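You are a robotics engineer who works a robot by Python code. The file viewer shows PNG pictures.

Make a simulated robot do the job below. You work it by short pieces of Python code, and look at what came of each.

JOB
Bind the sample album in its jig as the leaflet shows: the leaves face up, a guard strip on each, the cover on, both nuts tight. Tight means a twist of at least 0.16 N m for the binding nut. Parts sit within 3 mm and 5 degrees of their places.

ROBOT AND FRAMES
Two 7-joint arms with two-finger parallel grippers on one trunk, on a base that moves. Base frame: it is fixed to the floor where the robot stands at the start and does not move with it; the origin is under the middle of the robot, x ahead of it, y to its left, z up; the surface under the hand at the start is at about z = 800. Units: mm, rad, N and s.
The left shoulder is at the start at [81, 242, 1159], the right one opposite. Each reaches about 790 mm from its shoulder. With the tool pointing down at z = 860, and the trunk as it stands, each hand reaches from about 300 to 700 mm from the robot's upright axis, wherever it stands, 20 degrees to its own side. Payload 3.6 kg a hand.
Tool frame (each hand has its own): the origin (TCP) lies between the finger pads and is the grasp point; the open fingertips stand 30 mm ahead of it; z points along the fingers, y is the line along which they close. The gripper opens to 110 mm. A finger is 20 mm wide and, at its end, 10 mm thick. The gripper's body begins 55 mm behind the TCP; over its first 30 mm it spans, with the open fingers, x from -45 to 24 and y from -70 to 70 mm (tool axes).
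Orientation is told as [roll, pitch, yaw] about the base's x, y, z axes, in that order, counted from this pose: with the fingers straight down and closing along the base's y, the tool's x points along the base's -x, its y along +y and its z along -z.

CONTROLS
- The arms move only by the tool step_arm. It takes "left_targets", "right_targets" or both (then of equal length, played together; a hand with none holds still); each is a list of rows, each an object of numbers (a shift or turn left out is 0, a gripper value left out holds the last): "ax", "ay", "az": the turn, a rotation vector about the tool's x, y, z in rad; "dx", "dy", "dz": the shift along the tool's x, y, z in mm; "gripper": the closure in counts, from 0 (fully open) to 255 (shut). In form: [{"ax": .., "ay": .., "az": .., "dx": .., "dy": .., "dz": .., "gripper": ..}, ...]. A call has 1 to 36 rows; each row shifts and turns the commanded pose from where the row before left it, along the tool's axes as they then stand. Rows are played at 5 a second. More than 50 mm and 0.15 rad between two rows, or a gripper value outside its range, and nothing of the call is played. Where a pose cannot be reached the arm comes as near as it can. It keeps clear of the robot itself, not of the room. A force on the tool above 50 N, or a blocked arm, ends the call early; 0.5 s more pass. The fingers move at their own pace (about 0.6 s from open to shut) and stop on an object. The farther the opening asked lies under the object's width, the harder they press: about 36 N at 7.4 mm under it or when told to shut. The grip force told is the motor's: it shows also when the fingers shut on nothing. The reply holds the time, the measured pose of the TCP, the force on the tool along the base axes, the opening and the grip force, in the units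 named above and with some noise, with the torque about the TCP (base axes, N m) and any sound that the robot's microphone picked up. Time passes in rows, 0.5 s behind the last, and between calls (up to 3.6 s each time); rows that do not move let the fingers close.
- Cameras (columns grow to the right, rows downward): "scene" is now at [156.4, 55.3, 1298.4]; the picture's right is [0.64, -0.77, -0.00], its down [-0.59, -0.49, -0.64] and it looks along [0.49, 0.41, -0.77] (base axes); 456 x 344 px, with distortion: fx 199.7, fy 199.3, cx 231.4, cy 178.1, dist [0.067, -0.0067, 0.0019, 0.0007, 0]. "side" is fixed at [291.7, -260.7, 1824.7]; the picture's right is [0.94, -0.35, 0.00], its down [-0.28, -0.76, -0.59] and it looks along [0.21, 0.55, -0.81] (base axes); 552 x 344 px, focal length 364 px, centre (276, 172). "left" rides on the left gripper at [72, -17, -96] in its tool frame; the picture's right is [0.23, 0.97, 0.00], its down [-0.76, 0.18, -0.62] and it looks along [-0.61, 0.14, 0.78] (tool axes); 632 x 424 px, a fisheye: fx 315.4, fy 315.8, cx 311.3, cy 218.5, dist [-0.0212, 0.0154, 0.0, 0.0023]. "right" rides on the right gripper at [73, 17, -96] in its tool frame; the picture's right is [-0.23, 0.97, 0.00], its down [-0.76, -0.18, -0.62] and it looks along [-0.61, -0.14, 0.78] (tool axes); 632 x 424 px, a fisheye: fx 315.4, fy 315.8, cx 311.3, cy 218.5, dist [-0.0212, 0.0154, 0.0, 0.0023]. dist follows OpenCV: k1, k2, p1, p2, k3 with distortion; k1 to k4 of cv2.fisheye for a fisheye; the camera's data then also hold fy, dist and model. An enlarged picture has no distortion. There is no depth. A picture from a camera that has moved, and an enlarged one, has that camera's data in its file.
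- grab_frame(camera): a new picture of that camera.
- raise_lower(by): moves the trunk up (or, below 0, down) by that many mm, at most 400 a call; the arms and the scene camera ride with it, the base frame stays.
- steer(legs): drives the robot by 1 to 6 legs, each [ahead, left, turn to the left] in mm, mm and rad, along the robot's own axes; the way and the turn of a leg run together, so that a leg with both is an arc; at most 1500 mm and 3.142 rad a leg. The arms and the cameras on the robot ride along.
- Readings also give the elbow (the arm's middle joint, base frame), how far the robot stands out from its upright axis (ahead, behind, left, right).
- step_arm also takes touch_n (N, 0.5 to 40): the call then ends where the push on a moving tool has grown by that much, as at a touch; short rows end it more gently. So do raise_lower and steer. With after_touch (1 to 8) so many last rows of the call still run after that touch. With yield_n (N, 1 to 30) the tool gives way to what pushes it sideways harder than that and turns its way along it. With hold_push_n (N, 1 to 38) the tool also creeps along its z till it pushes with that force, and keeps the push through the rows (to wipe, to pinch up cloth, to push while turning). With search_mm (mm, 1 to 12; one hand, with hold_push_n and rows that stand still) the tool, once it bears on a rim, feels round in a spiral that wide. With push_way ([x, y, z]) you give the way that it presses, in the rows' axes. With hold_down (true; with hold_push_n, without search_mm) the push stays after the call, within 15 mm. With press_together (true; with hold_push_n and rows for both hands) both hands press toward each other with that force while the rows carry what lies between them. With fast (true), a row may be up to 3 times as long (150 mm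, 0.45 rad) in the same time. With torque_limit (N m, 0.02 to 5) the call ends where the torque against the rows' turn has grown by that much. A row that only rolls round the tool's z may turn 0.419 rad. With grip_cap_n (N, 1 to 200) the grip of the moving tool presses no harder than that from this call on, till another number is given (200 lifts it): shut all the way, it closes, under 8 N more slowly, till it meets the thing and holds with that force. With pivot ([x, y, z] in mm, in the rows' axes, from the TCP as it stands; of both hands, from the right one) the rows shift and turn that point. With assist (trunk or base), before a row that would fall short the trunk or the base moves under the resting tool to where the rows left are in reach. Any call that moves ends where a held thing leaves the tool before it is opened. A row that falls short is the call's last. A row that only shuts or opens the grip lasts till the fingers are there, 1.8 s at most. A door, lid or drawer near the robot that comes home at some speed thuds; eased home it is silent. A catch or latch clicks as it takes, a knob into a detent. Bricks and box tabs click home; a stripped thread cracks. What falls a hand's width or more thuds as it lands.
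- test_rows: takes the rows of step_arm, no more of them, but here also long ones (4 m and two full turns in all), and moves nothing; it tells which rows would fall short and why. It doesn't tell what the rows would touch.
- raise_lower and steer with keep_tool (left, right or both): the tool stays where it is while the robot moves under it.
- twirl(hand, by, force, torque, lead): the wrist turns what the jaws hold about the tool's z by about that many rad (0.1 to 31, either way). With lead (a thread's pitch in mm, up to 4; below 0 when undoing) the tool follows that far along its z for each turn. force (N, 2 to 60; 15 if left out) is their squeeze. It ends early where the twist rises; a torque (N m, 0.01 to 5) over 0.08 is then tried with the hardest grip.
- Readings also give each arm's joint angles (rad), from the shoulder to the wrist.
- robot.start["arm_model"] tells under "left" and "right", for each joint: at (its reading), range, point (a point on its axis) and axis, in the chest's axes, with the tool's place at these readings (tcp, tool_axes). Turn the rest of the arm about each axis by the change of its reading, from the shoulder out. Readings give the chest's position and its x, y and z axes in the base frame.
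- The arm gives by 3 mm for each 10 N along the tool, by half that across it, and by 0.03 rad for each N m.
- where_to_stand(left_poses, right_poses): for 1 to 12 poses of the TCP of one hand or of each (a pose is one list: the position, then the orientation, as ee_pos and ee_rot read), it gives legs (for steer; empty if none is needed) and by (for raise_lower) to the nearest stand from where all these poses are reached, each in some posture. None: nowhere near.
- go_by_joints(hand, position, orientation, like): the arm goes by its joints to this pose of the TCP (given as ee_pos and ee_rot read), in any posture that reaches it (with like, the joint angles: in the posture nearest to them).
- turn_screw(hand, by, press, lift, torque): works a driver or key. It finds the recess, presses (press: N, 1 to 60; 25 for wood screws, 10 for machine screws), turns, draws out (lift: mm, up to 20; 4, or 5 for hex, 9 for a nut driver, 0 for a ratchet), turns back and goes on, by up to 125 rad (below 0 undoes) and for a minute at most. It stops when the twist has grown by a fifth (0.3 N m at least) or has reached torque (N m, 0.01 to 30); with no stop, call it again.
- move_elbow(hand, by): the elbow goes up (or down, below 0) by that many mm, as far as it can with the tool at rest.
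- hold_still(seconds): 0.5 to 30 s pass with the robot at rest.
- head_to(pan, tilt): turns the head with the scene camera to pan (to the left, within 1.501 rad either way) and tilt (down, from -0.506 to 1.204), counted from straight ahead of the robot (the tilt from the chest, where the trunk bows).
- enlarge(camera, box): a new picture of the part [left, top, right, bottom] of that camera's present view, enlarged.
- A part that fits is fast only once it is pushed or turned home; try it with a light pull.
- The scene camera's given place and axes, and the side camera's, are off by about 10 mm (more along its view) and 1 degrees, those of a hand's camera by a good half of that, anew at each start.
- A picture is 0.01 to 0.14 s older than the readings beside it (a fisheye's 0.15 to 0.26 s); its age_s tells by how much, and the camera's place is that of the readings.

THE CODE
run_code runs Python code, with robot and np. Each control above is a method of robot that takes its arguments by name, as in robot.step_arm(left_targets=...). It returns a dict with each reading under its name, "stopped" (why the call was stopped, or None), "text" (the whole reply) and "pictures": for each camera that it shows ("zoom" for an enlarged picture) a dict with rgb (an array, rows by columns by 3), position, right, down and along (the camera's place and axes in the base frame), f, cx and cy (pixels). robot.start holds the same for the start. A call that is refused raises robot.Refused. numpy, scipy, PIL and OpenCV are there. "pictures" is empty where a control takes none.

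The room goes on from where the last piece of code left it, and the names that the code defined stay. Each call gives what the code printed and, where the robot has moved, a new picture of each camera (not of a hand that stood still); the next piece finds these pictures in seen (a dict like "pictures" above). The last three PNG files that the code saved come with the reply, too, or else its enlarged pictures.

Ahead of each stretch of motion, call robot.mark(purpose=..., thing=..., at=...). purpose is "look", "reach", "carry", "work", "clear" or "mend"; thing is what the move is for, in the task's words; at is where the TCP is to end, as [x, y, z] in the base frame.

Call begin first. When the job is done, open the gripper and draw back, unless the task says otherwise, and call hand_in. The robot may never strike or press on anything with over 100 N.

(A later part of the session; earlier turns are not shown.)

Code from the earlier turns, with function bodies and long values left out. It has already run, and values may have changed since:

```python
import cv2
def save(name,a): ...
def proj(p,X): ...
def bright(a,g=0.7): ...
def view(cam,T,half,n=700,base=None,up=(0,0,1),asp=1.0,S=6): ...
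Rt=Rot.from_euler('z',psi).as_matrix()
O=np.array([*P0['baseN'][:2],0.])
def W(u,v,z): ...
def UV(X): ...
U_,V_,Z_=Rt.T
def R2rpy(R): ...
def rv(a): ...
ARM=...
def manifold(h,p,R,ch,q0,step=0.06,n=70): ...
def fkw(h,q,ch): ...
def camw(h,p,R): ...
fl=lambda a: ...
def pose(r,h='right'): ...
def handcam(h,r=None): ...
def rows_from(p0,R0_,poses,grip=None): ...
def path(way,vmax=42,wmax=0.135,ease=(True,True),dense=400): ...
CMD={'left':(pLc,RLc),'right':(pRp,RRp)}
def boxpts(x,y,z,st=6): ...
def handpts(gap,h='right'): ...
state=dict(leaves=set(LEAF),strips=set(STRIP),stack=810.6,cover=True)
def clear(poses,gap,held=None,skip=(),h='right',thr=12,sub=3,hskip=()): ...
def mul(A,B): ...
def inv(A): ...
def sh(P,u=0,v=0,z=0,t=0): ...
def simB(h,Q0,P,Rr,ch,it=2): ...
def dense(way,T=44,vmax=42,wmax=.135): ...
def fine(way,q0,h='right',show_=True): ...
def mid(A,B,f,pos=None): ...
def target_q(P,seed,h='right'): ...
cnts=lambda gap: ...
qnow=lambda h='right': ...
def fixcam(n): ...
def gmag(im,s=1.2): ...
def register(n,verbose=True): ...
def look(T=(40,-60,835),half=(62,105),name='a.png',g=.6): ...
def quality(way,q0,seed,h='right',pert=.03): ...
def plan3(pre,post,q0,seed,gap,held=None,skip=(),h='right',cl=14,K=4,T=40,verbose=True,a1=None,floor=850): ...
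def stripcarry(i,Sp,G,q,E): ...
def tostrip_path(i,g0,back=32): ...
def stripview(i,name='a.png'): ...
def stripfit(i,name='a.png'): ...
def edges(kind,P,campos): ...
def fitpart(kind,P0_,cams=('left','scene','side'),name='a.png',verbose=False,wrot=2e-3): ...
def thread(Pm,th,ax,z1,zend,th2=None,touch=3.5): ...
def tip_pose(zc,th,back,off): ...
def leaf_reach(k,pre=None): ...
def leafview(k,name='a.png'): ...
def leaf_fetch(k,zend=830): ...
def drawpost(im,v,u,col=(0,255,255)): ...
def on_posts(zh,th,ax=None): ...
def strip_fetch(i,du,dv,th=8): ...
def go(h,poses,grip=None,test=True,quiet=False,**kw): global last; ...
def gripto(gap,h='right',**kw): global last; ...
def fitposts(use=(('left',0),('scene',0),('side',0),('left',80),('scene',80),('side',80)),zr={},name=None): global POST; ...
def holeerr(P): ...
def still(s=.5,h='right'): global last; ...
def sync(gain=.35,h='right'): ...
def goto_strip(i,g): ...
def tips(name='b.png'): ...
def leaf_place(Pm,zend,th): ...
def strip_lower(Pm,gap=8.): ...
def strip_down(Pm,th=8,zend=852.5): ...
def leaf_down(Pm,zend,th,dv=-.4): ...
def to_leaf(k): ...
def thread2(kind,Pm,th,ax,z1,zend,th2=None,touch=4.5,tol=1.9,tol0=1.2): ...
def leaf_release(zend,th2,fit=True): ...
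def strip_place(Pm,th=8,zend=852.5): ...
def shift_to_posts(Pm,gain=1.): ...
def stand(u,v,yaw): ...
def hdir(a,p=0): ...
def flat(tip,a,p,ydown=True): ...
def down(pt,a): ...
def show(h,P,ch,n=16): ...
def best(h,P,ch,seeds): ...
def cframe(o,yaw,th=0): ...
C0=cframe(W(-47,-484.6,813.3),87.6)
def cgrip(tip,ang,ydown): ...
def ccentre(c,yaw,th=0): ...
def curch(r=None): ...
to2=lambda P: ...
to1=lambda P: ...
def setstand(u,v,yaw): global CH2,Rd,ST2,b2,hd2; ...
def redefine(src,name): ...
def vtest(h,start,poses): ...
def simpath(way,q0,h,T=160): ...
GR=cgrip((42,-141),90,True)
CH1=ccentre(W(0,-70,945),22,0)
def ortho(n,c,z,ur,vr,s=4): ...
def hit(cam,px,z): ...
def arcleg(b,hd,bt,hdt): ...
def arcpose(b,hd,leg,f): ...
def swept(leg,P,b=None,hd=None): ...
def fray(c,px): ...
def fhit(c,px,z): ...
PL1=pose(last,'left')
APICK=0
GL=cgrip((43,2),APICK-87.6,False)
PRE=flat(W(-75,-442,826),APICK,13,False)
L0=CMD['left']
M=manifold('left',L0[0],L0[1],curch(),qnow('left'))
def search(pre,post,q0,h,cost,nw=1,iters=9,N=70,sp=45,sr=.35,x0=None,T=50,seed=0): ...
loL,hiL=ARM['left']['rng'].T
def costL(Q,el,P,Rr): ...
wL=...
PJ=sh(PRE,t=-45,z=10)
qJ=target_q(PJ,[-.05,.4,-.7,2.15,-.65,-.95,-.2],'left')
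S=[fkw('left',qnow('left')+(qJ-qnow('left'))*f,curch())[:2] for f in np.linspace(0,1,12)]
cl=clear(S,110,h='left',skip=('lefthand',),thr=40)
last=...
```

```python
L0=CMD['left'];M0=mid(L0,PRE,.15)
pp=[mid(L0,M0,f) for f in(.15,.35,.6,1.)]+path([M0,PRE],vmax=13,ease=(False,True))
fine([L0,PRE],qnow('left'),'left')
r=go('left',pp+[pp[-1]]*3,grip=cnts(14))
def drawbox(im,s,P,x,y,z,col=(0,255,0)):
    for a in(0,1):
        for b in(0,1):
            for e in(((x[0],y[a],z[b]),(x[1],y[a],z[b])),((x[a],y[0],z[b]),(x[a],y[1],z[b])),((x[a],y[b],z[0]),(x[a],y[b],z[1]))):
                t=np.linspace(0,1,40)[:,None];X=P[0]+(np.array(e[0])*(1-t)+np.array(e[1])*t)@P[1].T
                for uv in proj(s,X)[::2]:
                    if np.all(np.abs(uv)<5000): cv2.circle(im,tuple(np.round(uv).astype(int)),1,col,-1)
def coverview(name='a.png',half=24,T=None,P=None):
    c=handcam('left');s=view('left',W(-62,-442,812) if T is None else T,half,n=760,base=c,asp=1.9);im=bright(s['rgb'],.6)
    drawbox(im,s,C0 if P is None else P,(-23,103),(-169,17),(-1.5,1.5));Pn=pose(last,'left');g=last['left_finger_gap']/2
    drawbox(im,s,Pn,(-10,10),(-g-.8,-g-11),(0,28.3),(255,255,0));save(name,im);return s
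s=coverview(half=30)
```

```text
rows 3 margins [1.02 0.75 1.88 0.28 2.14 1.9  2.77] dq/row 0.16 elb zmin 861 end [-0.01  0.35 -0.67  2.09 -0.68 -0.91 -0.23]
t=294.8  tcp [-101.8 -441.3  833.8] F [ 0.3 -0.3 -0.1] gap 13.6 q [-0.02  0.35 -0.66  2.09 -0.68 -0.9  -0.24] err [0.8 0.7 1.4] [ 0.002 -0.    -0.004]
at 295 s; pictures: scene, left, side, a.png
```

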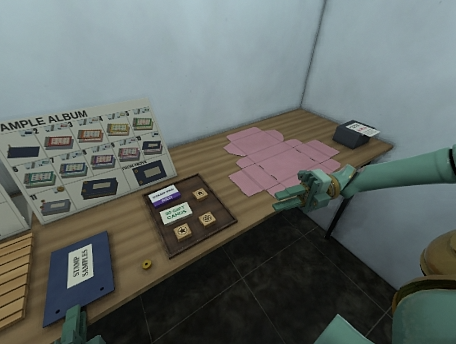

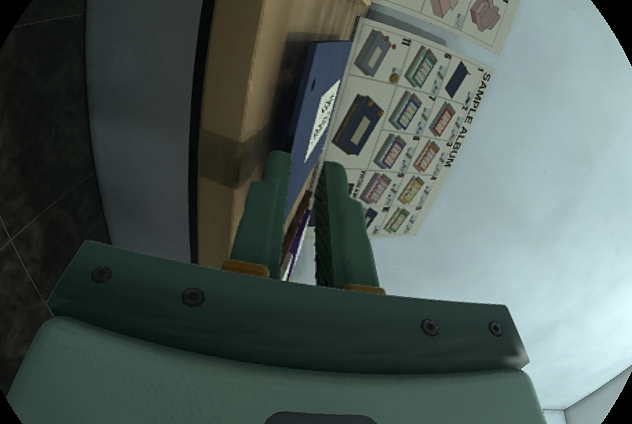

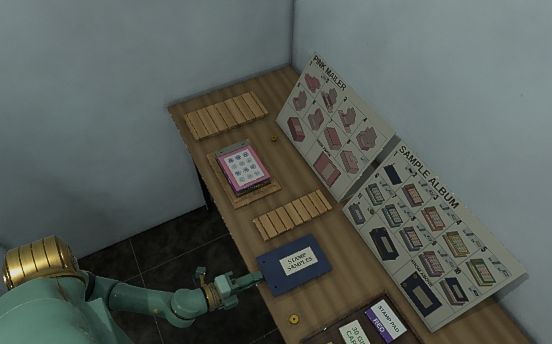

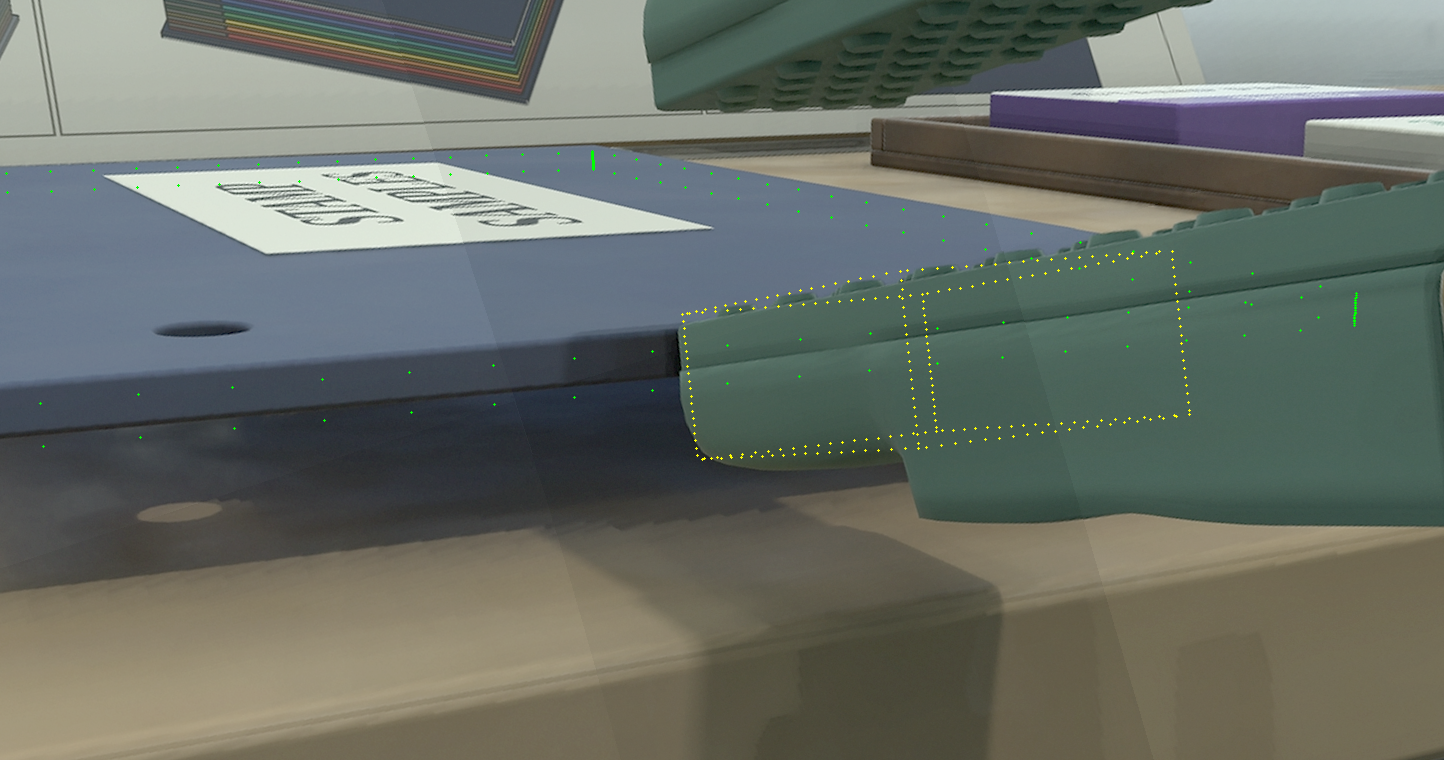

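```python
H=W(-43.6,-405.5,814.8)
def ray(cam,px):
    d=cam['along']+cam['right']*(px[0]-cam['cx'])/cam['f']+cam['down']*(px[1]-cam['cy'])/cam['f'];return d/np.linalg.norm(d)
d=ray(s,(202,328));e=H-s['position'];off=e-d*(e@d);print('camera offset',(off@Rt).round(2))
s2=dict(s);s2['position']=s['position']+off
for z,ref in((800,(1.8,7.0)),(801,(.1,11.8)),(802,(-1.6,16.7))):
    print(z,(hit(s2,(180,511),z)-UV(H))[:2].round(1),'earlier view',ref)
print('edge top',hit(s2,(300,360),814.8).round(1),hit(s2,(660,330),814.8).round(1),'edge bottom',hit(s2,(300,412),811.8).round(1),hit(s2,(660,378),811.8).round(1))
print('table edge',[hit(s2,(400,697),z).round(1) for z in(800,801,802)])
```

```text
camera offset [-0.17  0.33 -1.49]
800 [1.3 2.1] earlier view (1.8, 7.0)
801 [-2.5  3. ] earlier view (0.1, 11.8)
802 [-6.4  3.9] earlier view (-1.6, 16.7)
edge top [ -60.9 -408.2  814.8] [ -61.4 -436.6  814.8] edge bottom [ -64.5 -407.   811.8] [ -65.1 -434.7  811.8]
table edge [array([ -91.7, -404.4,  800. ]), array([ -94.4, -403.5,  801. ]), array([ -97. , -402.6,  802. ])]
at 295 s; pictures: none, as the robot has not moved
```

```python
sync(.5,'left');L0=CMD['left']
T1=flat(W(-70,-442,821.5),APICK,10,False);T2=flat(W(-69,-442,816.5),APICK,10,False)
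pp=[mid(L0,T1,.4),T1]+[mid(T1,T2,f) for f in(.25,.5,.75,1)]
r=go('left',pp,touch_n=3);p,R=pose(last,'left');print('tip',UV(p+28.3*R[:,2]).round(1),last['left_torque'])
s=coverview(half=22)
```

```text
t=296.8 stopped in row 6 (left hand): the force on the tool changed by as much as was asked; the commanded pose now lies on the row's line, as far along as the tool got tcp [ -98.  -443.3  822.9] F [-0.5  0.8  1.3] gap 13.6 q [-0.02  0.32 -0.66  2.01 -0.84 -0.83 -0.13] err [-0.8 -1.3 -0.2] [-0.002  0.     0.005]
tip [ -70.1 -443.1  818. ] [0.02, -0.04, 0.01]
at 297 s; pictures: scene, left, side, a.png
```

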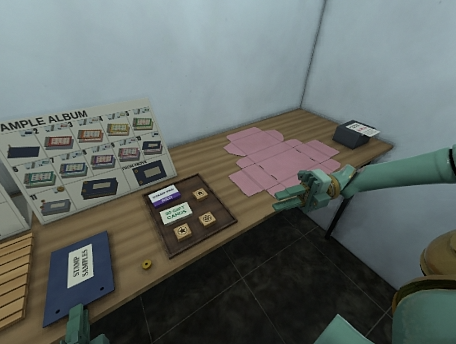

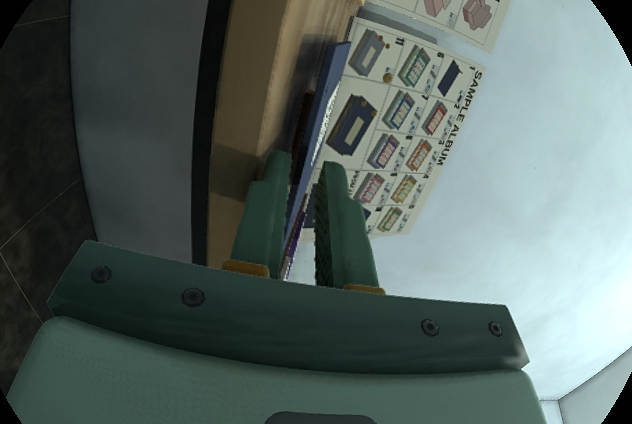

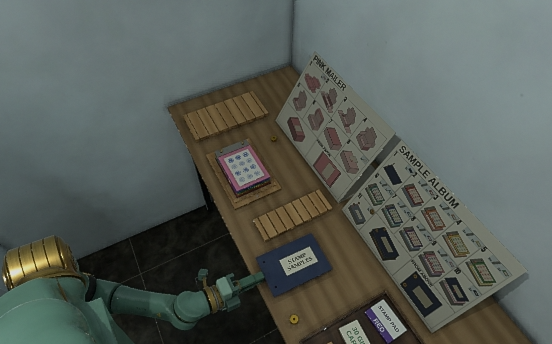

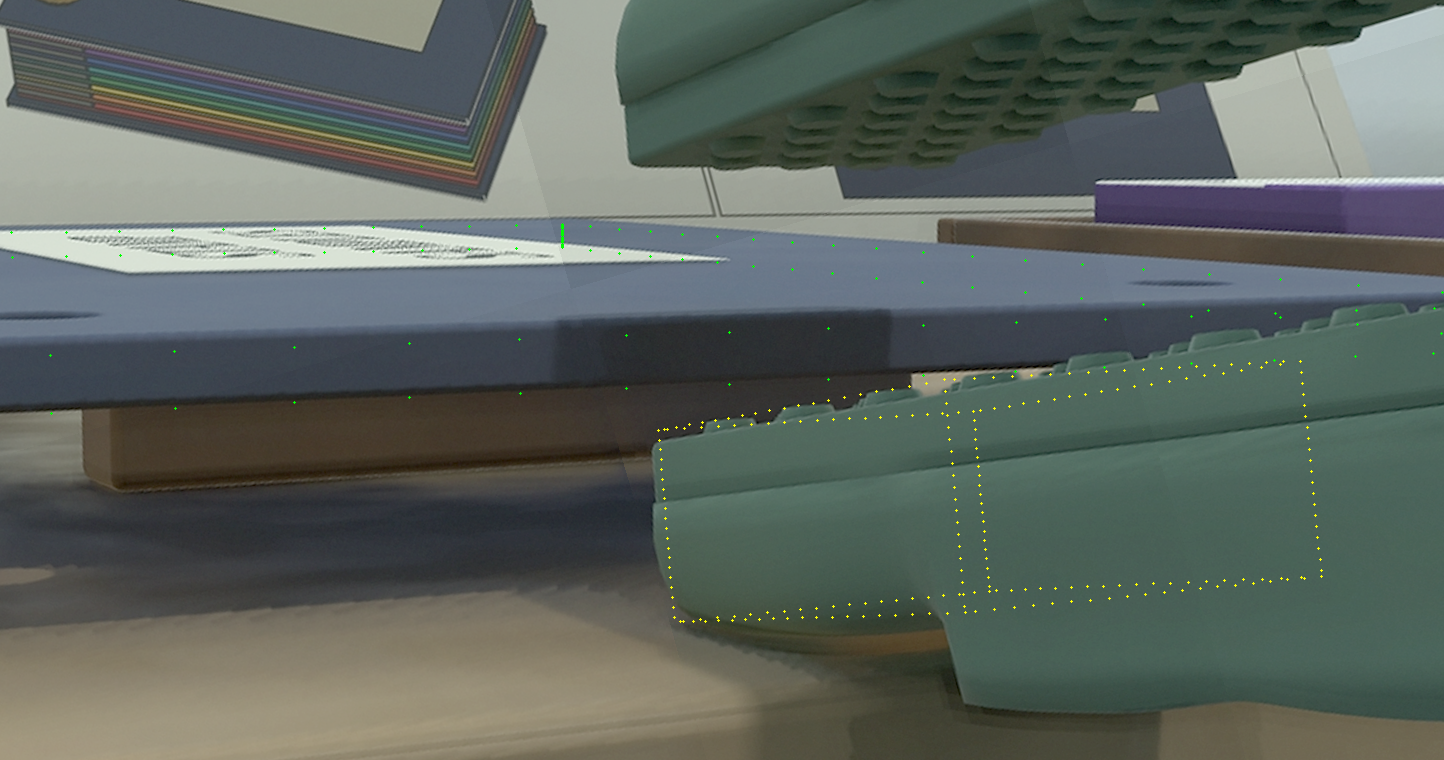

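```python
sync(.6,'left');L0=CMD['left'];T=sh(L0,u=25,v=.5,z=.3)
robot.mark(purpose='reach',thing='cover',at=fl(T[0]))
pp=[mid(L0,T,f) for f in(.12,.32,.6,.87,1)]
r=go('left',pp+[T]*2);p,R=pose(last,'left');print('tip',UV(p+28.3*R[:,2]).round(1),last['left_torque'])
s=coverview(half=22);b=view('side',W(0,-445,812),95,n=600,base=fixcam('side'),asp=1.4);im=bright(b['rgb'],.6);drawbox(im,b,C0,(-23,103),(-169,17),(1.5,1.5));save('b.png',im)
```

```text
t=298.3  tcp [ -71.3 -441.8  822.1] F [-0.8  0.1  0.6] gap 13.8 q [ 0.05  0.3  -0.65  1.96 -0.79 -0.82 -0.16] err [ 1.4  0.5 -1.2] [-0.001  0.001  0.002]
tip [ -43.4 -441.6  817.2] [-0.02, 0.0, 0.03]
at 298 s; pictures: scene, left, side, a.png, b.png
```

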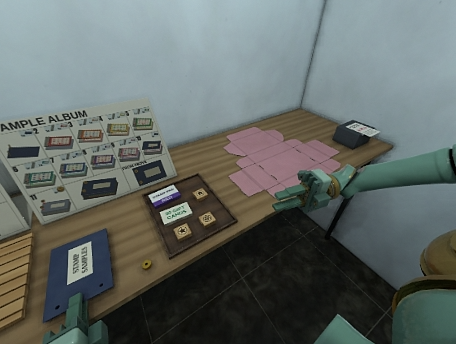

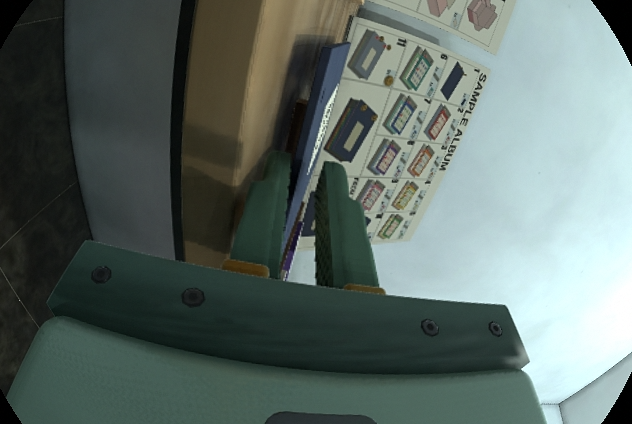

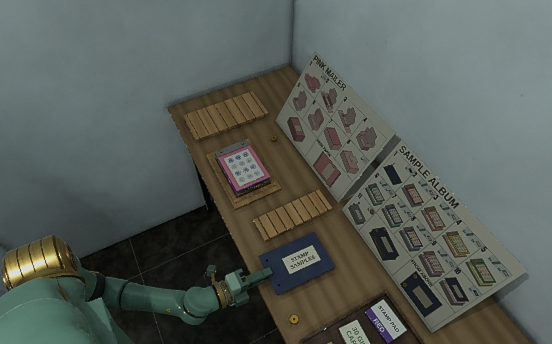

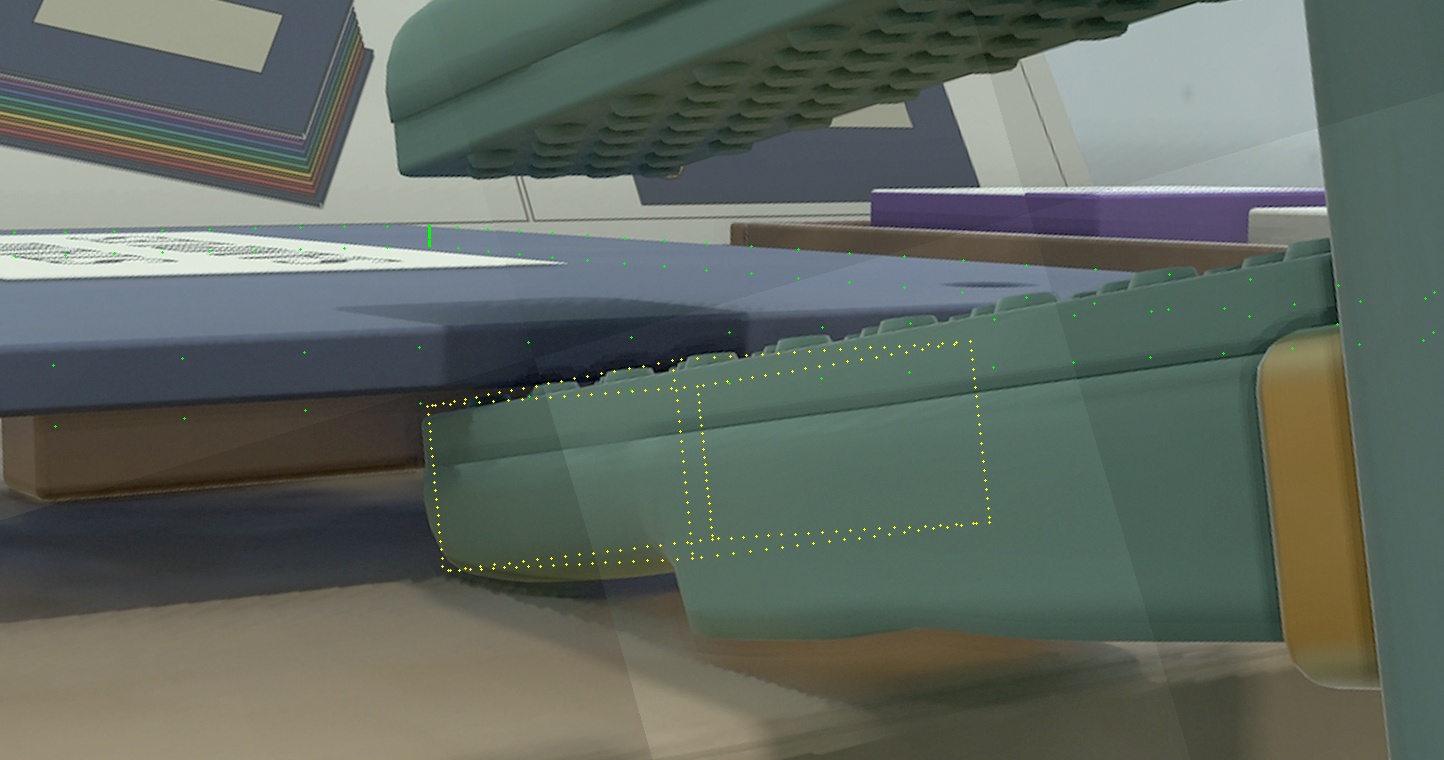

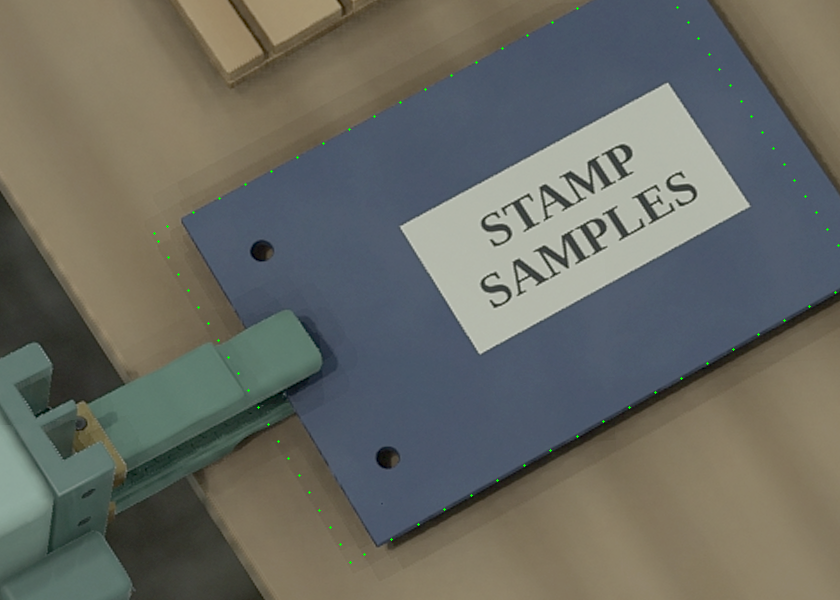

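```python
sync(.5,'left');L0=CMD['left'];tp=L0[0]+28.3*L0[1][:,2];tu=UV(tp)
T1=flat(W(tu[0]+.5,tu[1],822),APICK,4,False);T2=sh(T1,u=9)
pp=[mid(L0,T1,.45),T1,T2,T2,T2]
r=go('left',pp)
r=gripto(0,'left');print(last['left_torque'])
s=coverview(half=22);b=view('side',W(0,-445,812),95,n=600,base=fixcam('side'),asp=1.4);im=bright(b['rgb'],.6);drawbox(im,b,C0,(-23,103),(-169,17),(1.5,1.5));save('b.png',im)
```

```text
t=299.4  tcp [ -63.1 -441.7  823.4] F [ 0.2 -0.   0.2] gap 13.9 q [ 0.06  0.29 -0.64  1.88 -1.04 -0.73  0.02] err [-0.3  0.2 -0.6] [ 0.004  0.001 -0.003]
t=300.0 grip: gap 3.1 force 36.2 F [-0.2  0.   0.1]
[-0.04, -0.01, 0.0]
at 300 s; pictures: scene, left, side, a.png, b.png
```

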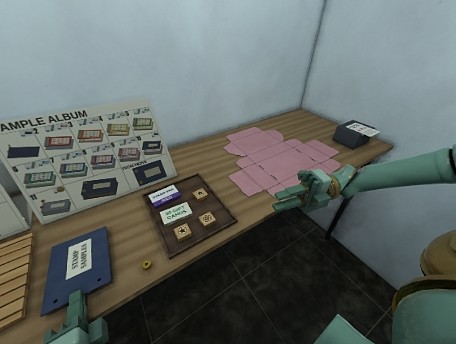

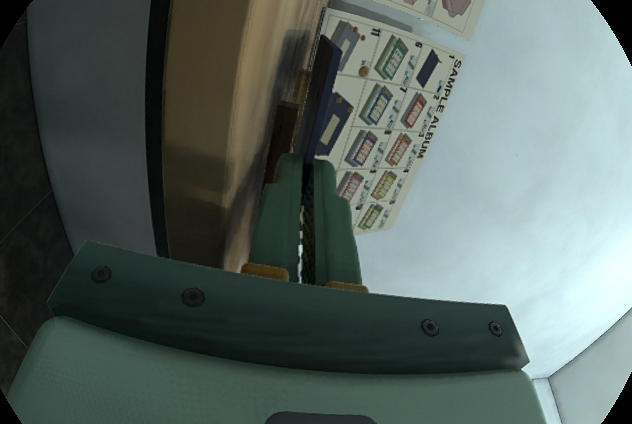

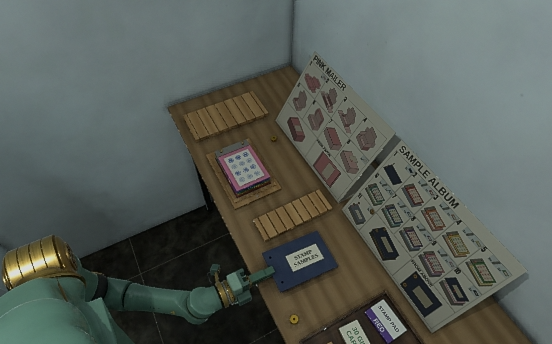

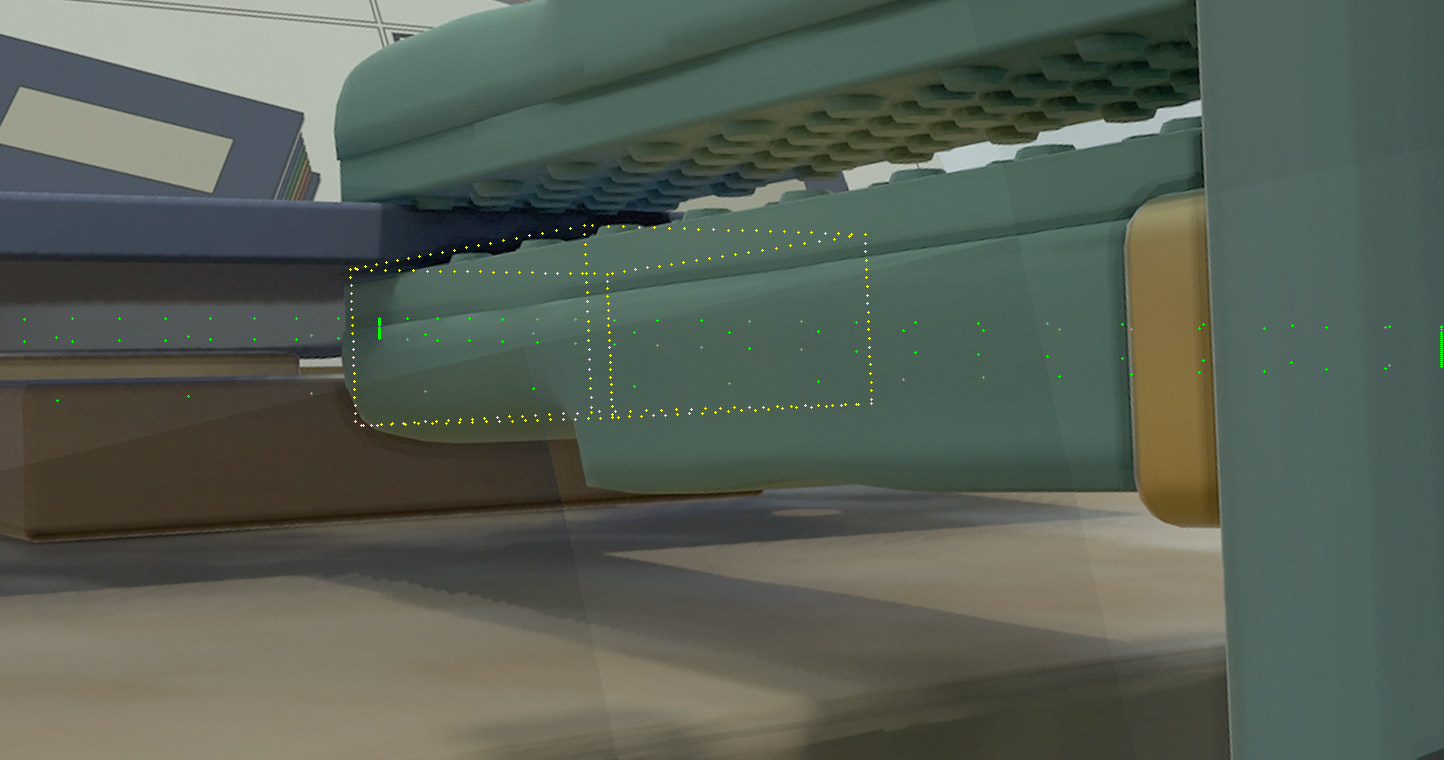

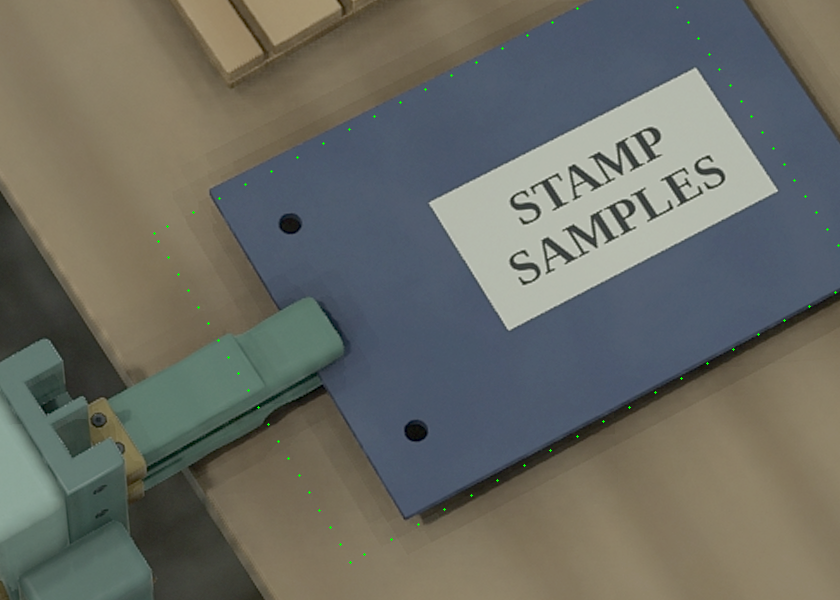

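```python
sync(.5,'left');L0=CMD['left'];tu=UV(L0[0]+28.3*L0[1][:,2])
T1=flat(W(tu[0]-4,tu[1],850),APICK,0,False)
robot.mark(purpose='carry',thing='cover',at=fl(to2(mul(CH1,GL))[0]))
pp=path([L0,T1],vmax=9);r=go('left',pp+[T1]*2);print(last['left_torque'],last['left_mean force'])
GL=cgrip((43,9.5),APICK-87.6,False)
Pc=mul(pose(last,'left'),inv(GL));s=coverview(half=50,T=Pc[0]+Pc[1]@[70,-40,0],P=Pc)
b=view('side',Pc[0]+Pc[1]@[40,-60,0],95,n=600,base=fixcam('side'),asp=1.4);im=bright(b['rgb'],.6);drawbox(im,b,Pc,(-23,103),(-169,17),(1.9,1.9));save('b.png',im)
```

```text
t=301.7  tcp [ -66.7 -442.   850.5] F [-0.1 -0.1 -1. ] gap 3.1 q [ 0.05  0.3  -0.63  1.93 -1.1  -0.73  0.05] err [ 0.1 -0.   0.5] [ 0.001 -0.002 -0.005]
[0.01, 0.08, 0.01] [-0.08, -0.13, -0.96]
at 302 s; pictures: scene, left, side, a.png, b.png
```

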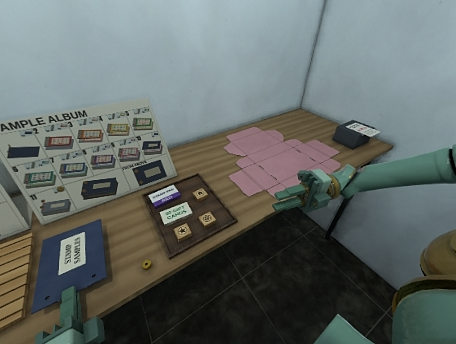

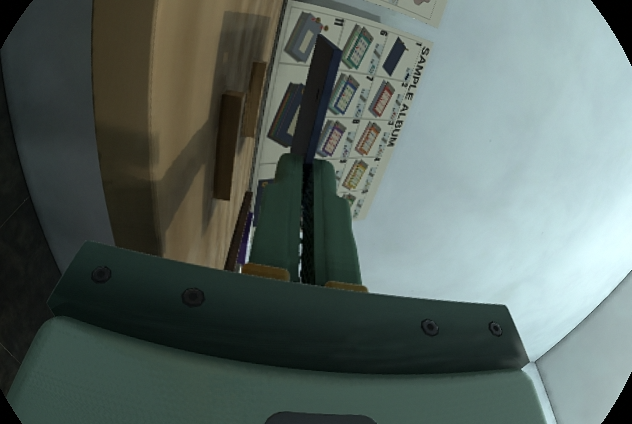

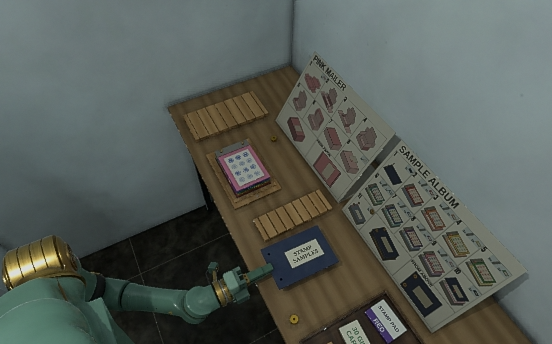

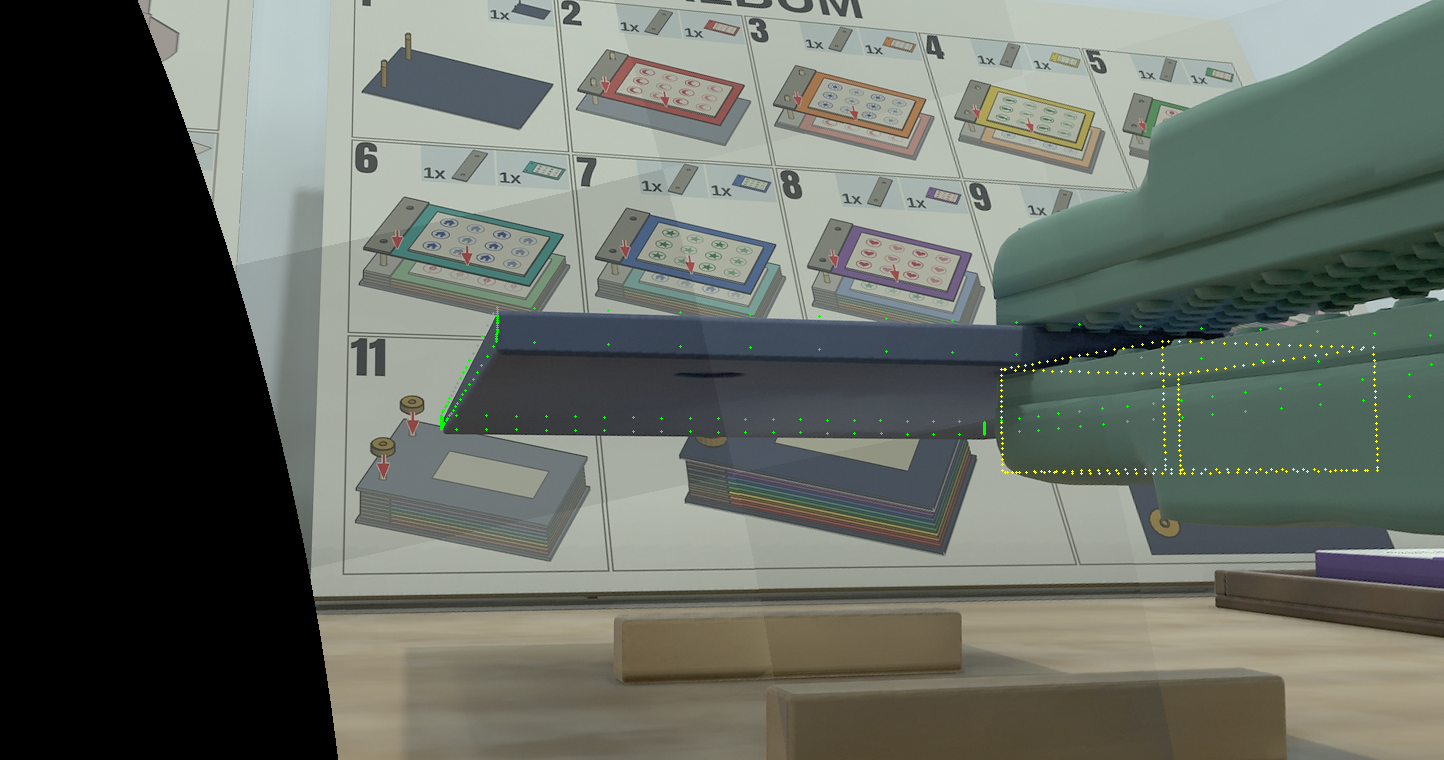

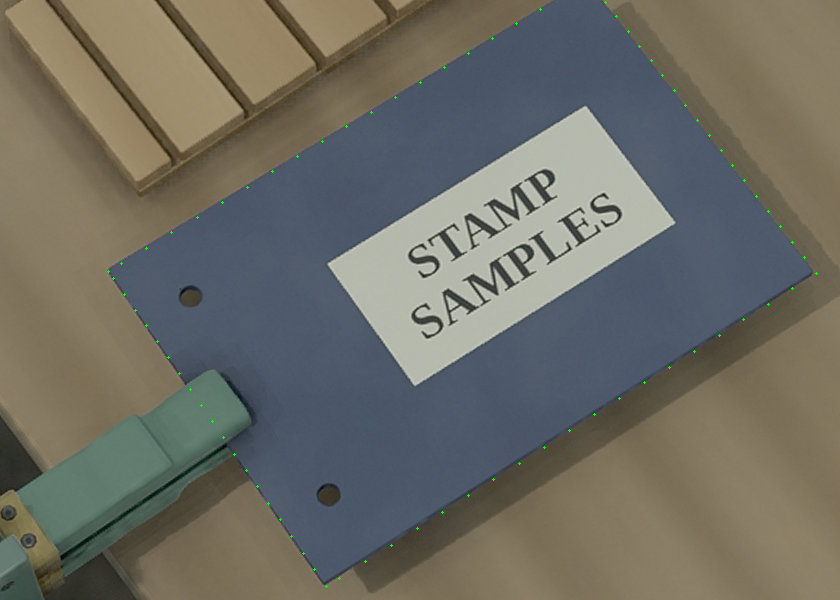

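```python
sync(.5,'left');L0=CMD['left'];state['cover']=False
CHO=to2(CH1);HO=mul(CHO,GL);print(UV(HO[0]).round(),UV(CHO[0]+CHO[1]@[40,-76,0]).round())
def cover_pts(G,s=10): return (boxpts((-23,103),(-169,17),(-2,2),s)-G[0])@G[1]
w0=[L0,sh(mid(L0,HO,.3),z=25),HO]
Q,el,er=simpath(w0,qnow('left'),'left');print(Q[::20].round(2),Q[-1].round(2));fine(w0,qnow('left'),'left')
def costH(Q,el,P,Rr):
    m=np.minimum(Q-loL,hiL-Q).min(1);mm=np.array([.3,.36,.4,.15,.4,.4,.4])
    tilt=np.degrees(np.arccos(np.clip(Rr[...,2,1],-1,1)))
    zfar=P[...,2]+Rr[...,2,2]*205-np.abs(Rr[...,2,0])*63
    return np.maximum(mm-m,0).sum(1)*25+np.maximum(.6-Q[:,-1,5],0)*8+np.maximum(tilt.max(1)-15,0)*.3+np.maximum(845-np.minimum(zfar,P[...,2]).min(1),0)*.5
wH=search([L0],[HO],qnow('left'),'left',costH,nw=2,iters=12,N=90,sp=35,sr=.15)
qH=fine(wH,qnow('left'),'left');pp=path(wH,vmax=34,wmax=.115);print([UV(p[0]).round().astype(int).tolist() for p in pp[::2]])
print(robot.test_rows(left_targets=rows_from(*L0,pp))['text']);print(clear(pp,3,cover_pts(GL),h='left',skip=('lefthand',),thr=25))
```

```text
[ -98. -667.  945.] [-122. -778.  945.]
[[ 0.05  0.3  -0.64  1.94 -1.1  -0.72  0.04]
 [ 0.13  0.43 -0.71  2.03 -0.89 -0.61 -0.11]
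 [ 0.26  0.55 -0.82  2.08 -0.71 -0.52 -0.19]
 [ 0.41  0.62 -0.93  2.08 -0.59 -0.39 -0.24]
 [ 0.59  0.66 -1.07  2.04 -0.52 -0.23 -0.26]
 [ 0.78  0.66 -1.2   1.97 -0.49 -0.03 -0.27]
 [ 0.94  0.61 -1.31  1.85 -0.51  0.22 -0.28]
 [ 1.06  0.51 -1.37  1.7  -0.55  0.5  -0.32]] [ 1.15  0.38 -1.42  1.5  -0.6   0.8  -0.4 ]
  rows 15 margins [1.2  0.7  1.14 0.43 1.76 2.06 2.6 ] dq/row 0.21 elb zmin 856 end [ 1.15  0.38 -1.42  1.5  -0.6   0.8  -0.4 ]
  cost 5.48 [[-5.7, -33.74, 10.44, -0.0, -0.0, 0.11], [-3.22, -23.07, 8.45, -0.0, 0.0, 0.0]]
  rows 15 margins [1.2  0.7  1.14 0.48 1.76 2.06 2.6 ] dq/row 0.20 elb zmin 855 end [ 1.15  0.38 -1.43  1.5  -0.59  0.8  -0.41]
[[-68, -451, 854], [-75, -499, 872], [-82, -545, 890], [-85, -572, 902], [-88, -591, 911], [-90, -608, 919], [-92, -628, 928], [-95, -648, 937], [-97, -664, 944]]
every row is in reach
{}
at 302 s; pictures: scene, side
```

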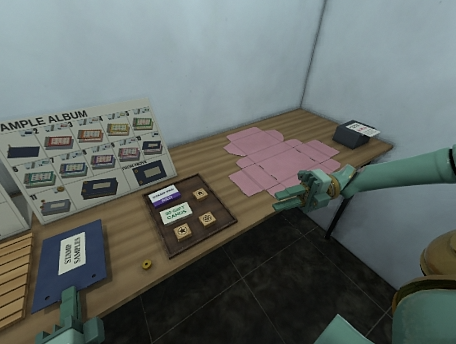

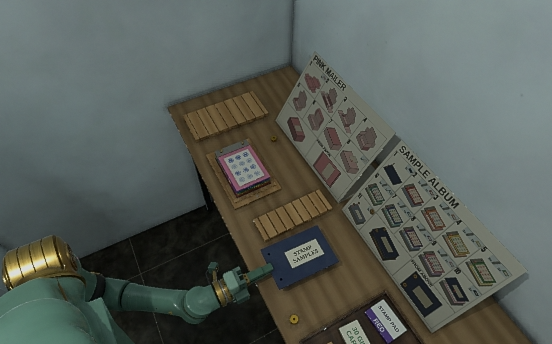

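```python
pp=path(w0,vmax=34,wmax=.115);print(clear(pp,3,cover_pts(GL),h='left',skip=('lefthand',),thr=30))
Rp=pose(last,'right');RP=Rp[0]+np.vstack(list(handpts(30).values()))@Rp[1].T
from scipy.spatial import cKDTree
kd=cKDTree(RP);print('cover to right hand %.0f'%min(kd.query(p[0]+cover_pts(GL)@p[1].T)[0].min() for p in pp))
robot.mark(purpose='carry',thing='cover',at=fl(HO[0]))
r=go('left',pp+[pp[-1]]*2)
Pc=mul(pose(last,'left'),inv(GL));c=handcam('right');s=view('right',Pc[0]+Pc[1]@[50,-160,0],50,n=600,base=c,asp=2);im=bright(s['rgb'],.6);drawbox(im,s,Pc,(-23,103),(-169,17),(-1.9,1.9));save('a.png',im)
```

```text
{('body', 'table'): (28.9, 1)}
cover to right hand 37
t=305.8  tcp [ -95.9 -665.8  946.3] F [-0.4 -0.3 -0.6] gap 3.1 q [ 1.16  0.39 -1.44  1.51 -0.57  0.79 -0.41] err [1.7 0.7 1.3] [ 0.002 -0.005  0.006]
at 306 s; pictures: scene, left, side, a.png
```

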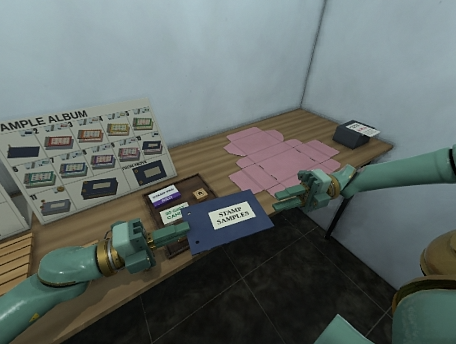

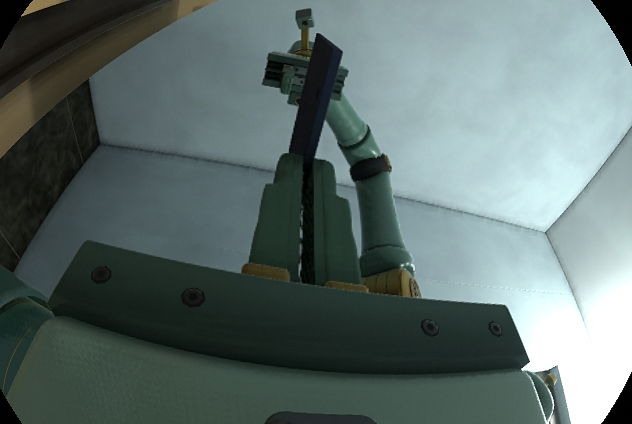

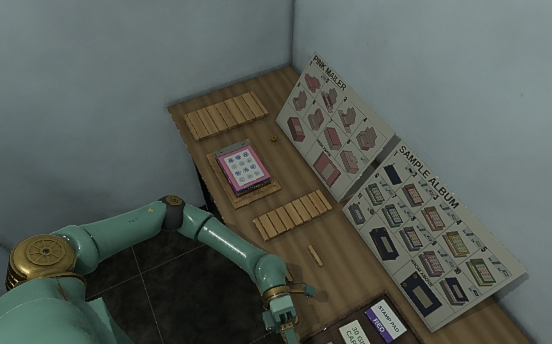

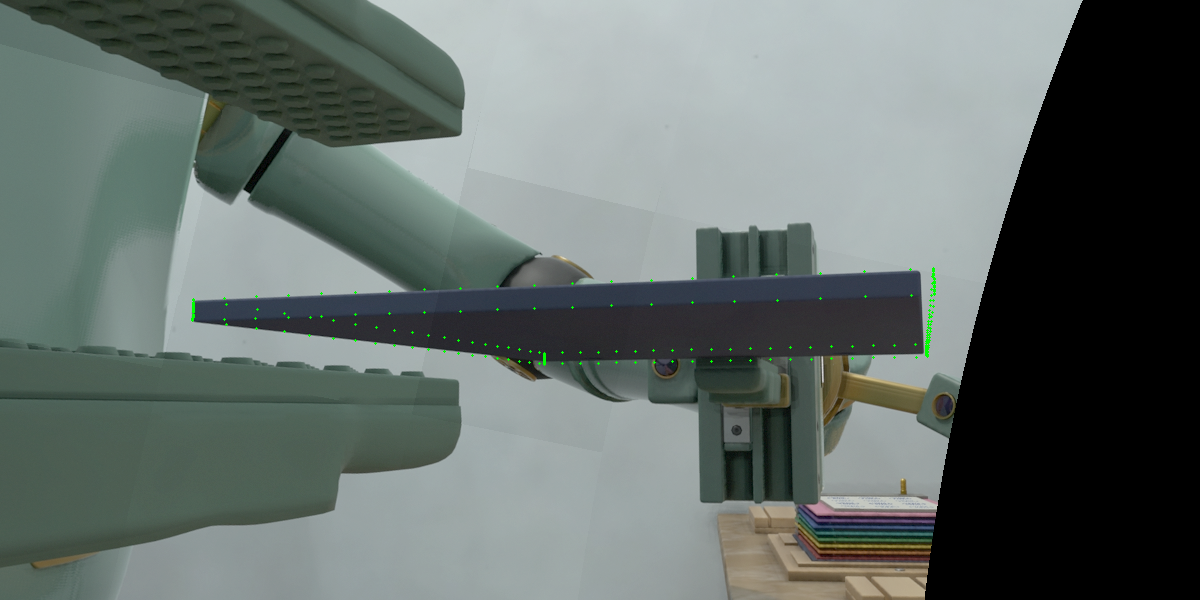

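```python
T=mul(Pc,GR);print(UV(T[0]).round(1),UV(CMD['right'][0]).round(1))
robot.mark(purpose='reach',thing='cover',at=fl(T[0]))
pp=path([CMD['right'],mid(CMD['right'],T,.5),T],vmax=18)
r=go('right',pp+[pp[-1]],grip=[cnts(x) for x in np.linspace(30,14,len(pp)+1)])
r=gripto(0);print('left F',np.round(np.array(r['left_mean force'])@Rt,1),r['left_torque'],r['right_torque'])
Pc=mul(pose(last,'left'),inv(GL));c=handcam('right');s=view('right',Pc[0]+Pc[1]@[50,-160,0],45,n=600,base=c,asp=2);im=bright(s['rgb'],.6);drawbox(im,s,Pc,(-23,103),(-169,17),(-1.9,1.9));save('a.png',im)
GRm=mul(inv(Pc),pose(last));print(GRm[0].round(1),GRm[1].round(3))
```

```text
[-136.2 -868.9  945.7] [-155.1 -934.2  946.3]
t=307.9  tcp [-136.7 -867.5  946.6] F [ 0.1 -0.   0.4] gap 14.2 q [ 0.94  1.5  -1.45  1.84 -0.15  1.21 -1.1 ] err [-0.5  1.4  0.9] [-0.001 -0.002 -0.004]
t=308.5 grip: gap 3.3 force 36.1 F [-0.   0.1 -0.4]
left F [ 0.1 -0.  -0.5] [0.04, 0.0, 0.04] [-0.04, 0.05, -0.07]
[  42.6 -169.3   -0. ] [[ 1.     0.002  0.002]
 [-0.002  0.006  1.   ]
 [ 0.002 -1.     0.006]]
at 309 s; pictures: scene, right, side, a.png
```

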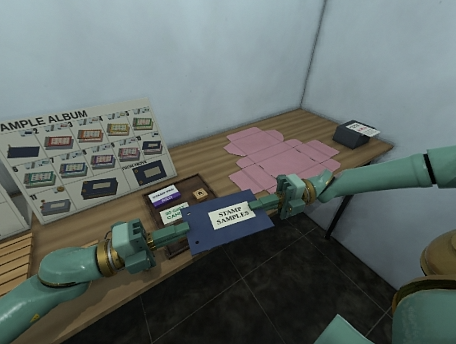

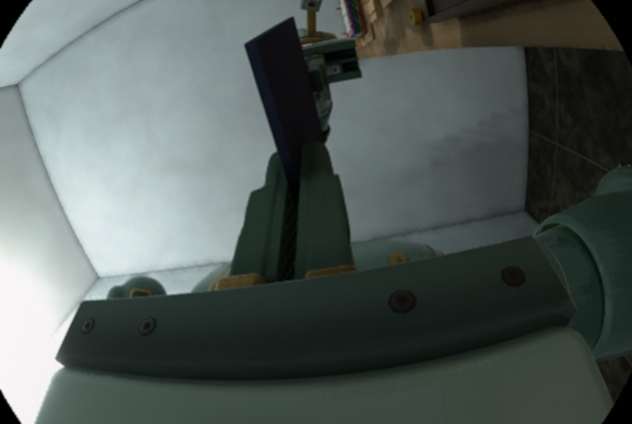

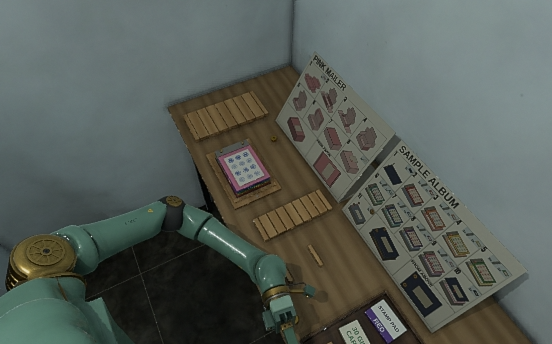

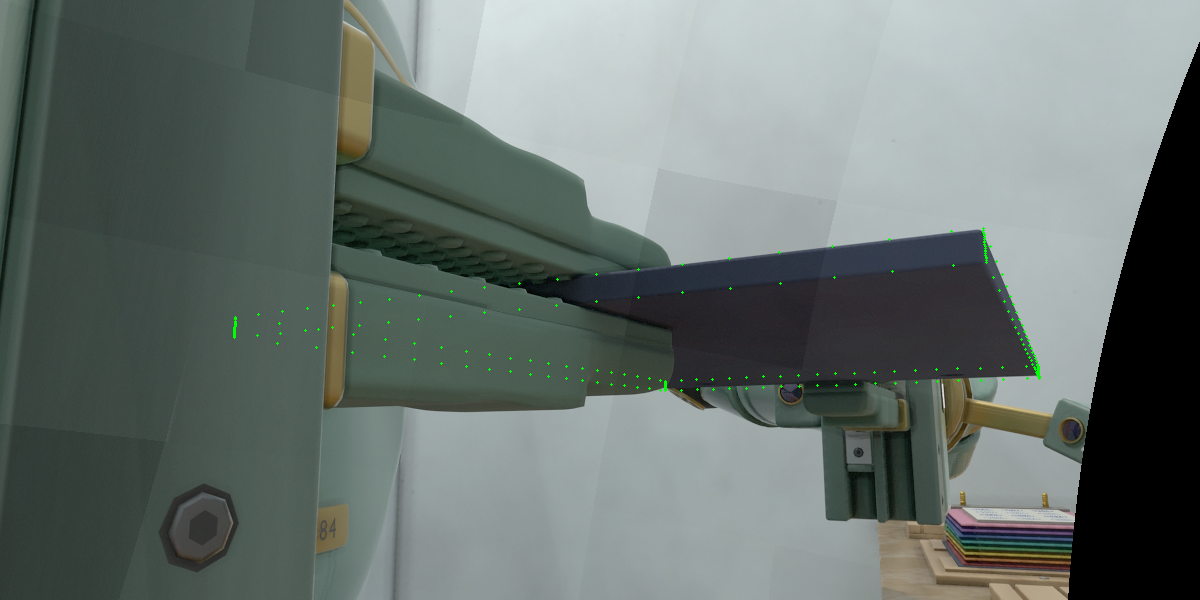

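```python
sync(.5,'left');sync(.5);L0=CMD['left'];OBS=to2(PL1)
def arm1(q): return [UV(to1((x,np.eye(3)))[0]).round().tolist() for x in fkw('left',q,curch())[2][[3,5]]]
print('now',arm1(qnow('left')))
for nm,O1 in(('old',PL1),('level',flat(W(-170,95,905),-32,0,False)),('near',flat(W(-150,70,910),-36,6,False)),('b',flat(W(-170,40,910),-28,6,False))):
    O2=to2(O1);w=[L0,sh(L0,t=-25),O2];qe=fine(w,qnow('left'),'left');print(nm,arm1(qe))
    c=camw('left',*O1);print('   cam',UV(c['position']).round(),[proj(c,W(*x)[None])[0].round().tolist() for x in((0,0,865),(80,0,865),(203,4,810),(-44,48,806))])
```

```text
now [[-384.0, 316.0, 998.0], [-120.0, 209.0, 946.0]]
  rows 10 margins [1.38 0.79 1.13 0.29 2.29 1.99 1.93] dq/row 0.41 elb zmin 958 end [ 0.23  0.93 -0.87  2.22 -0.55  0.17 -1.07]
old [[-650.0, 299.0, 958.0], [-379.0, 211.0, 906.0]]
   cam [-264.  227.  930.] [[286.0, 87.0], [281.0, 47.0], [242.0, 17.0], [214.0, 106.0]]
  rows 8 margins [1.54 0.79 1.13 0.34 2.29 2.   2.32] dq/row 0.45 elb zmin 956 end [ 0.39  0.91 -1.    2.17 -0.35  0.19 -0.68]
level [[-622.0, 312.0, 956.0], [-355.0, 211.0, 905.0]]
   cam [-238.  224.  891.] [[271.0, 65.0], [285.0, 22.0], [263.0, -29.0], [197.0, 48.0]]
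  rows 8 margins [1.81 0.79 1.13 0.31 2.29 2.   2.55] dq/row 0.33 elb zmin 984 end [ 0.76  0.9  -1.34  2.2  -0.46  0.   -0.35]
near [[-568.0, 348.0, 984.0], [-326.0, 198.0, 933.0]]
   cam [-210.  203.  909.] [[286.0, 50.0], [306.0, 4.0], [287.0, -51.0], [197.0, 31.0]]
  rows 9 margins [1.73 0.79 1.13 0.17 2.29 2.01 2.55] dq/row 0.34 elb zmin 957 end [ 0.58  0.86 -1.33  2.34 -0.49 -0.31 -0.32]
b [[-586.0, 323.0, 956.0], [-362.0, 142.0, 933.0]]
   cam [-248.  164.  909.] [[290.0, 36.0], [308.0, 1.0], [288.0, -41.0], [206.0, 3.0]]
at 309 s; pictures: none, as the robot has not moved
```

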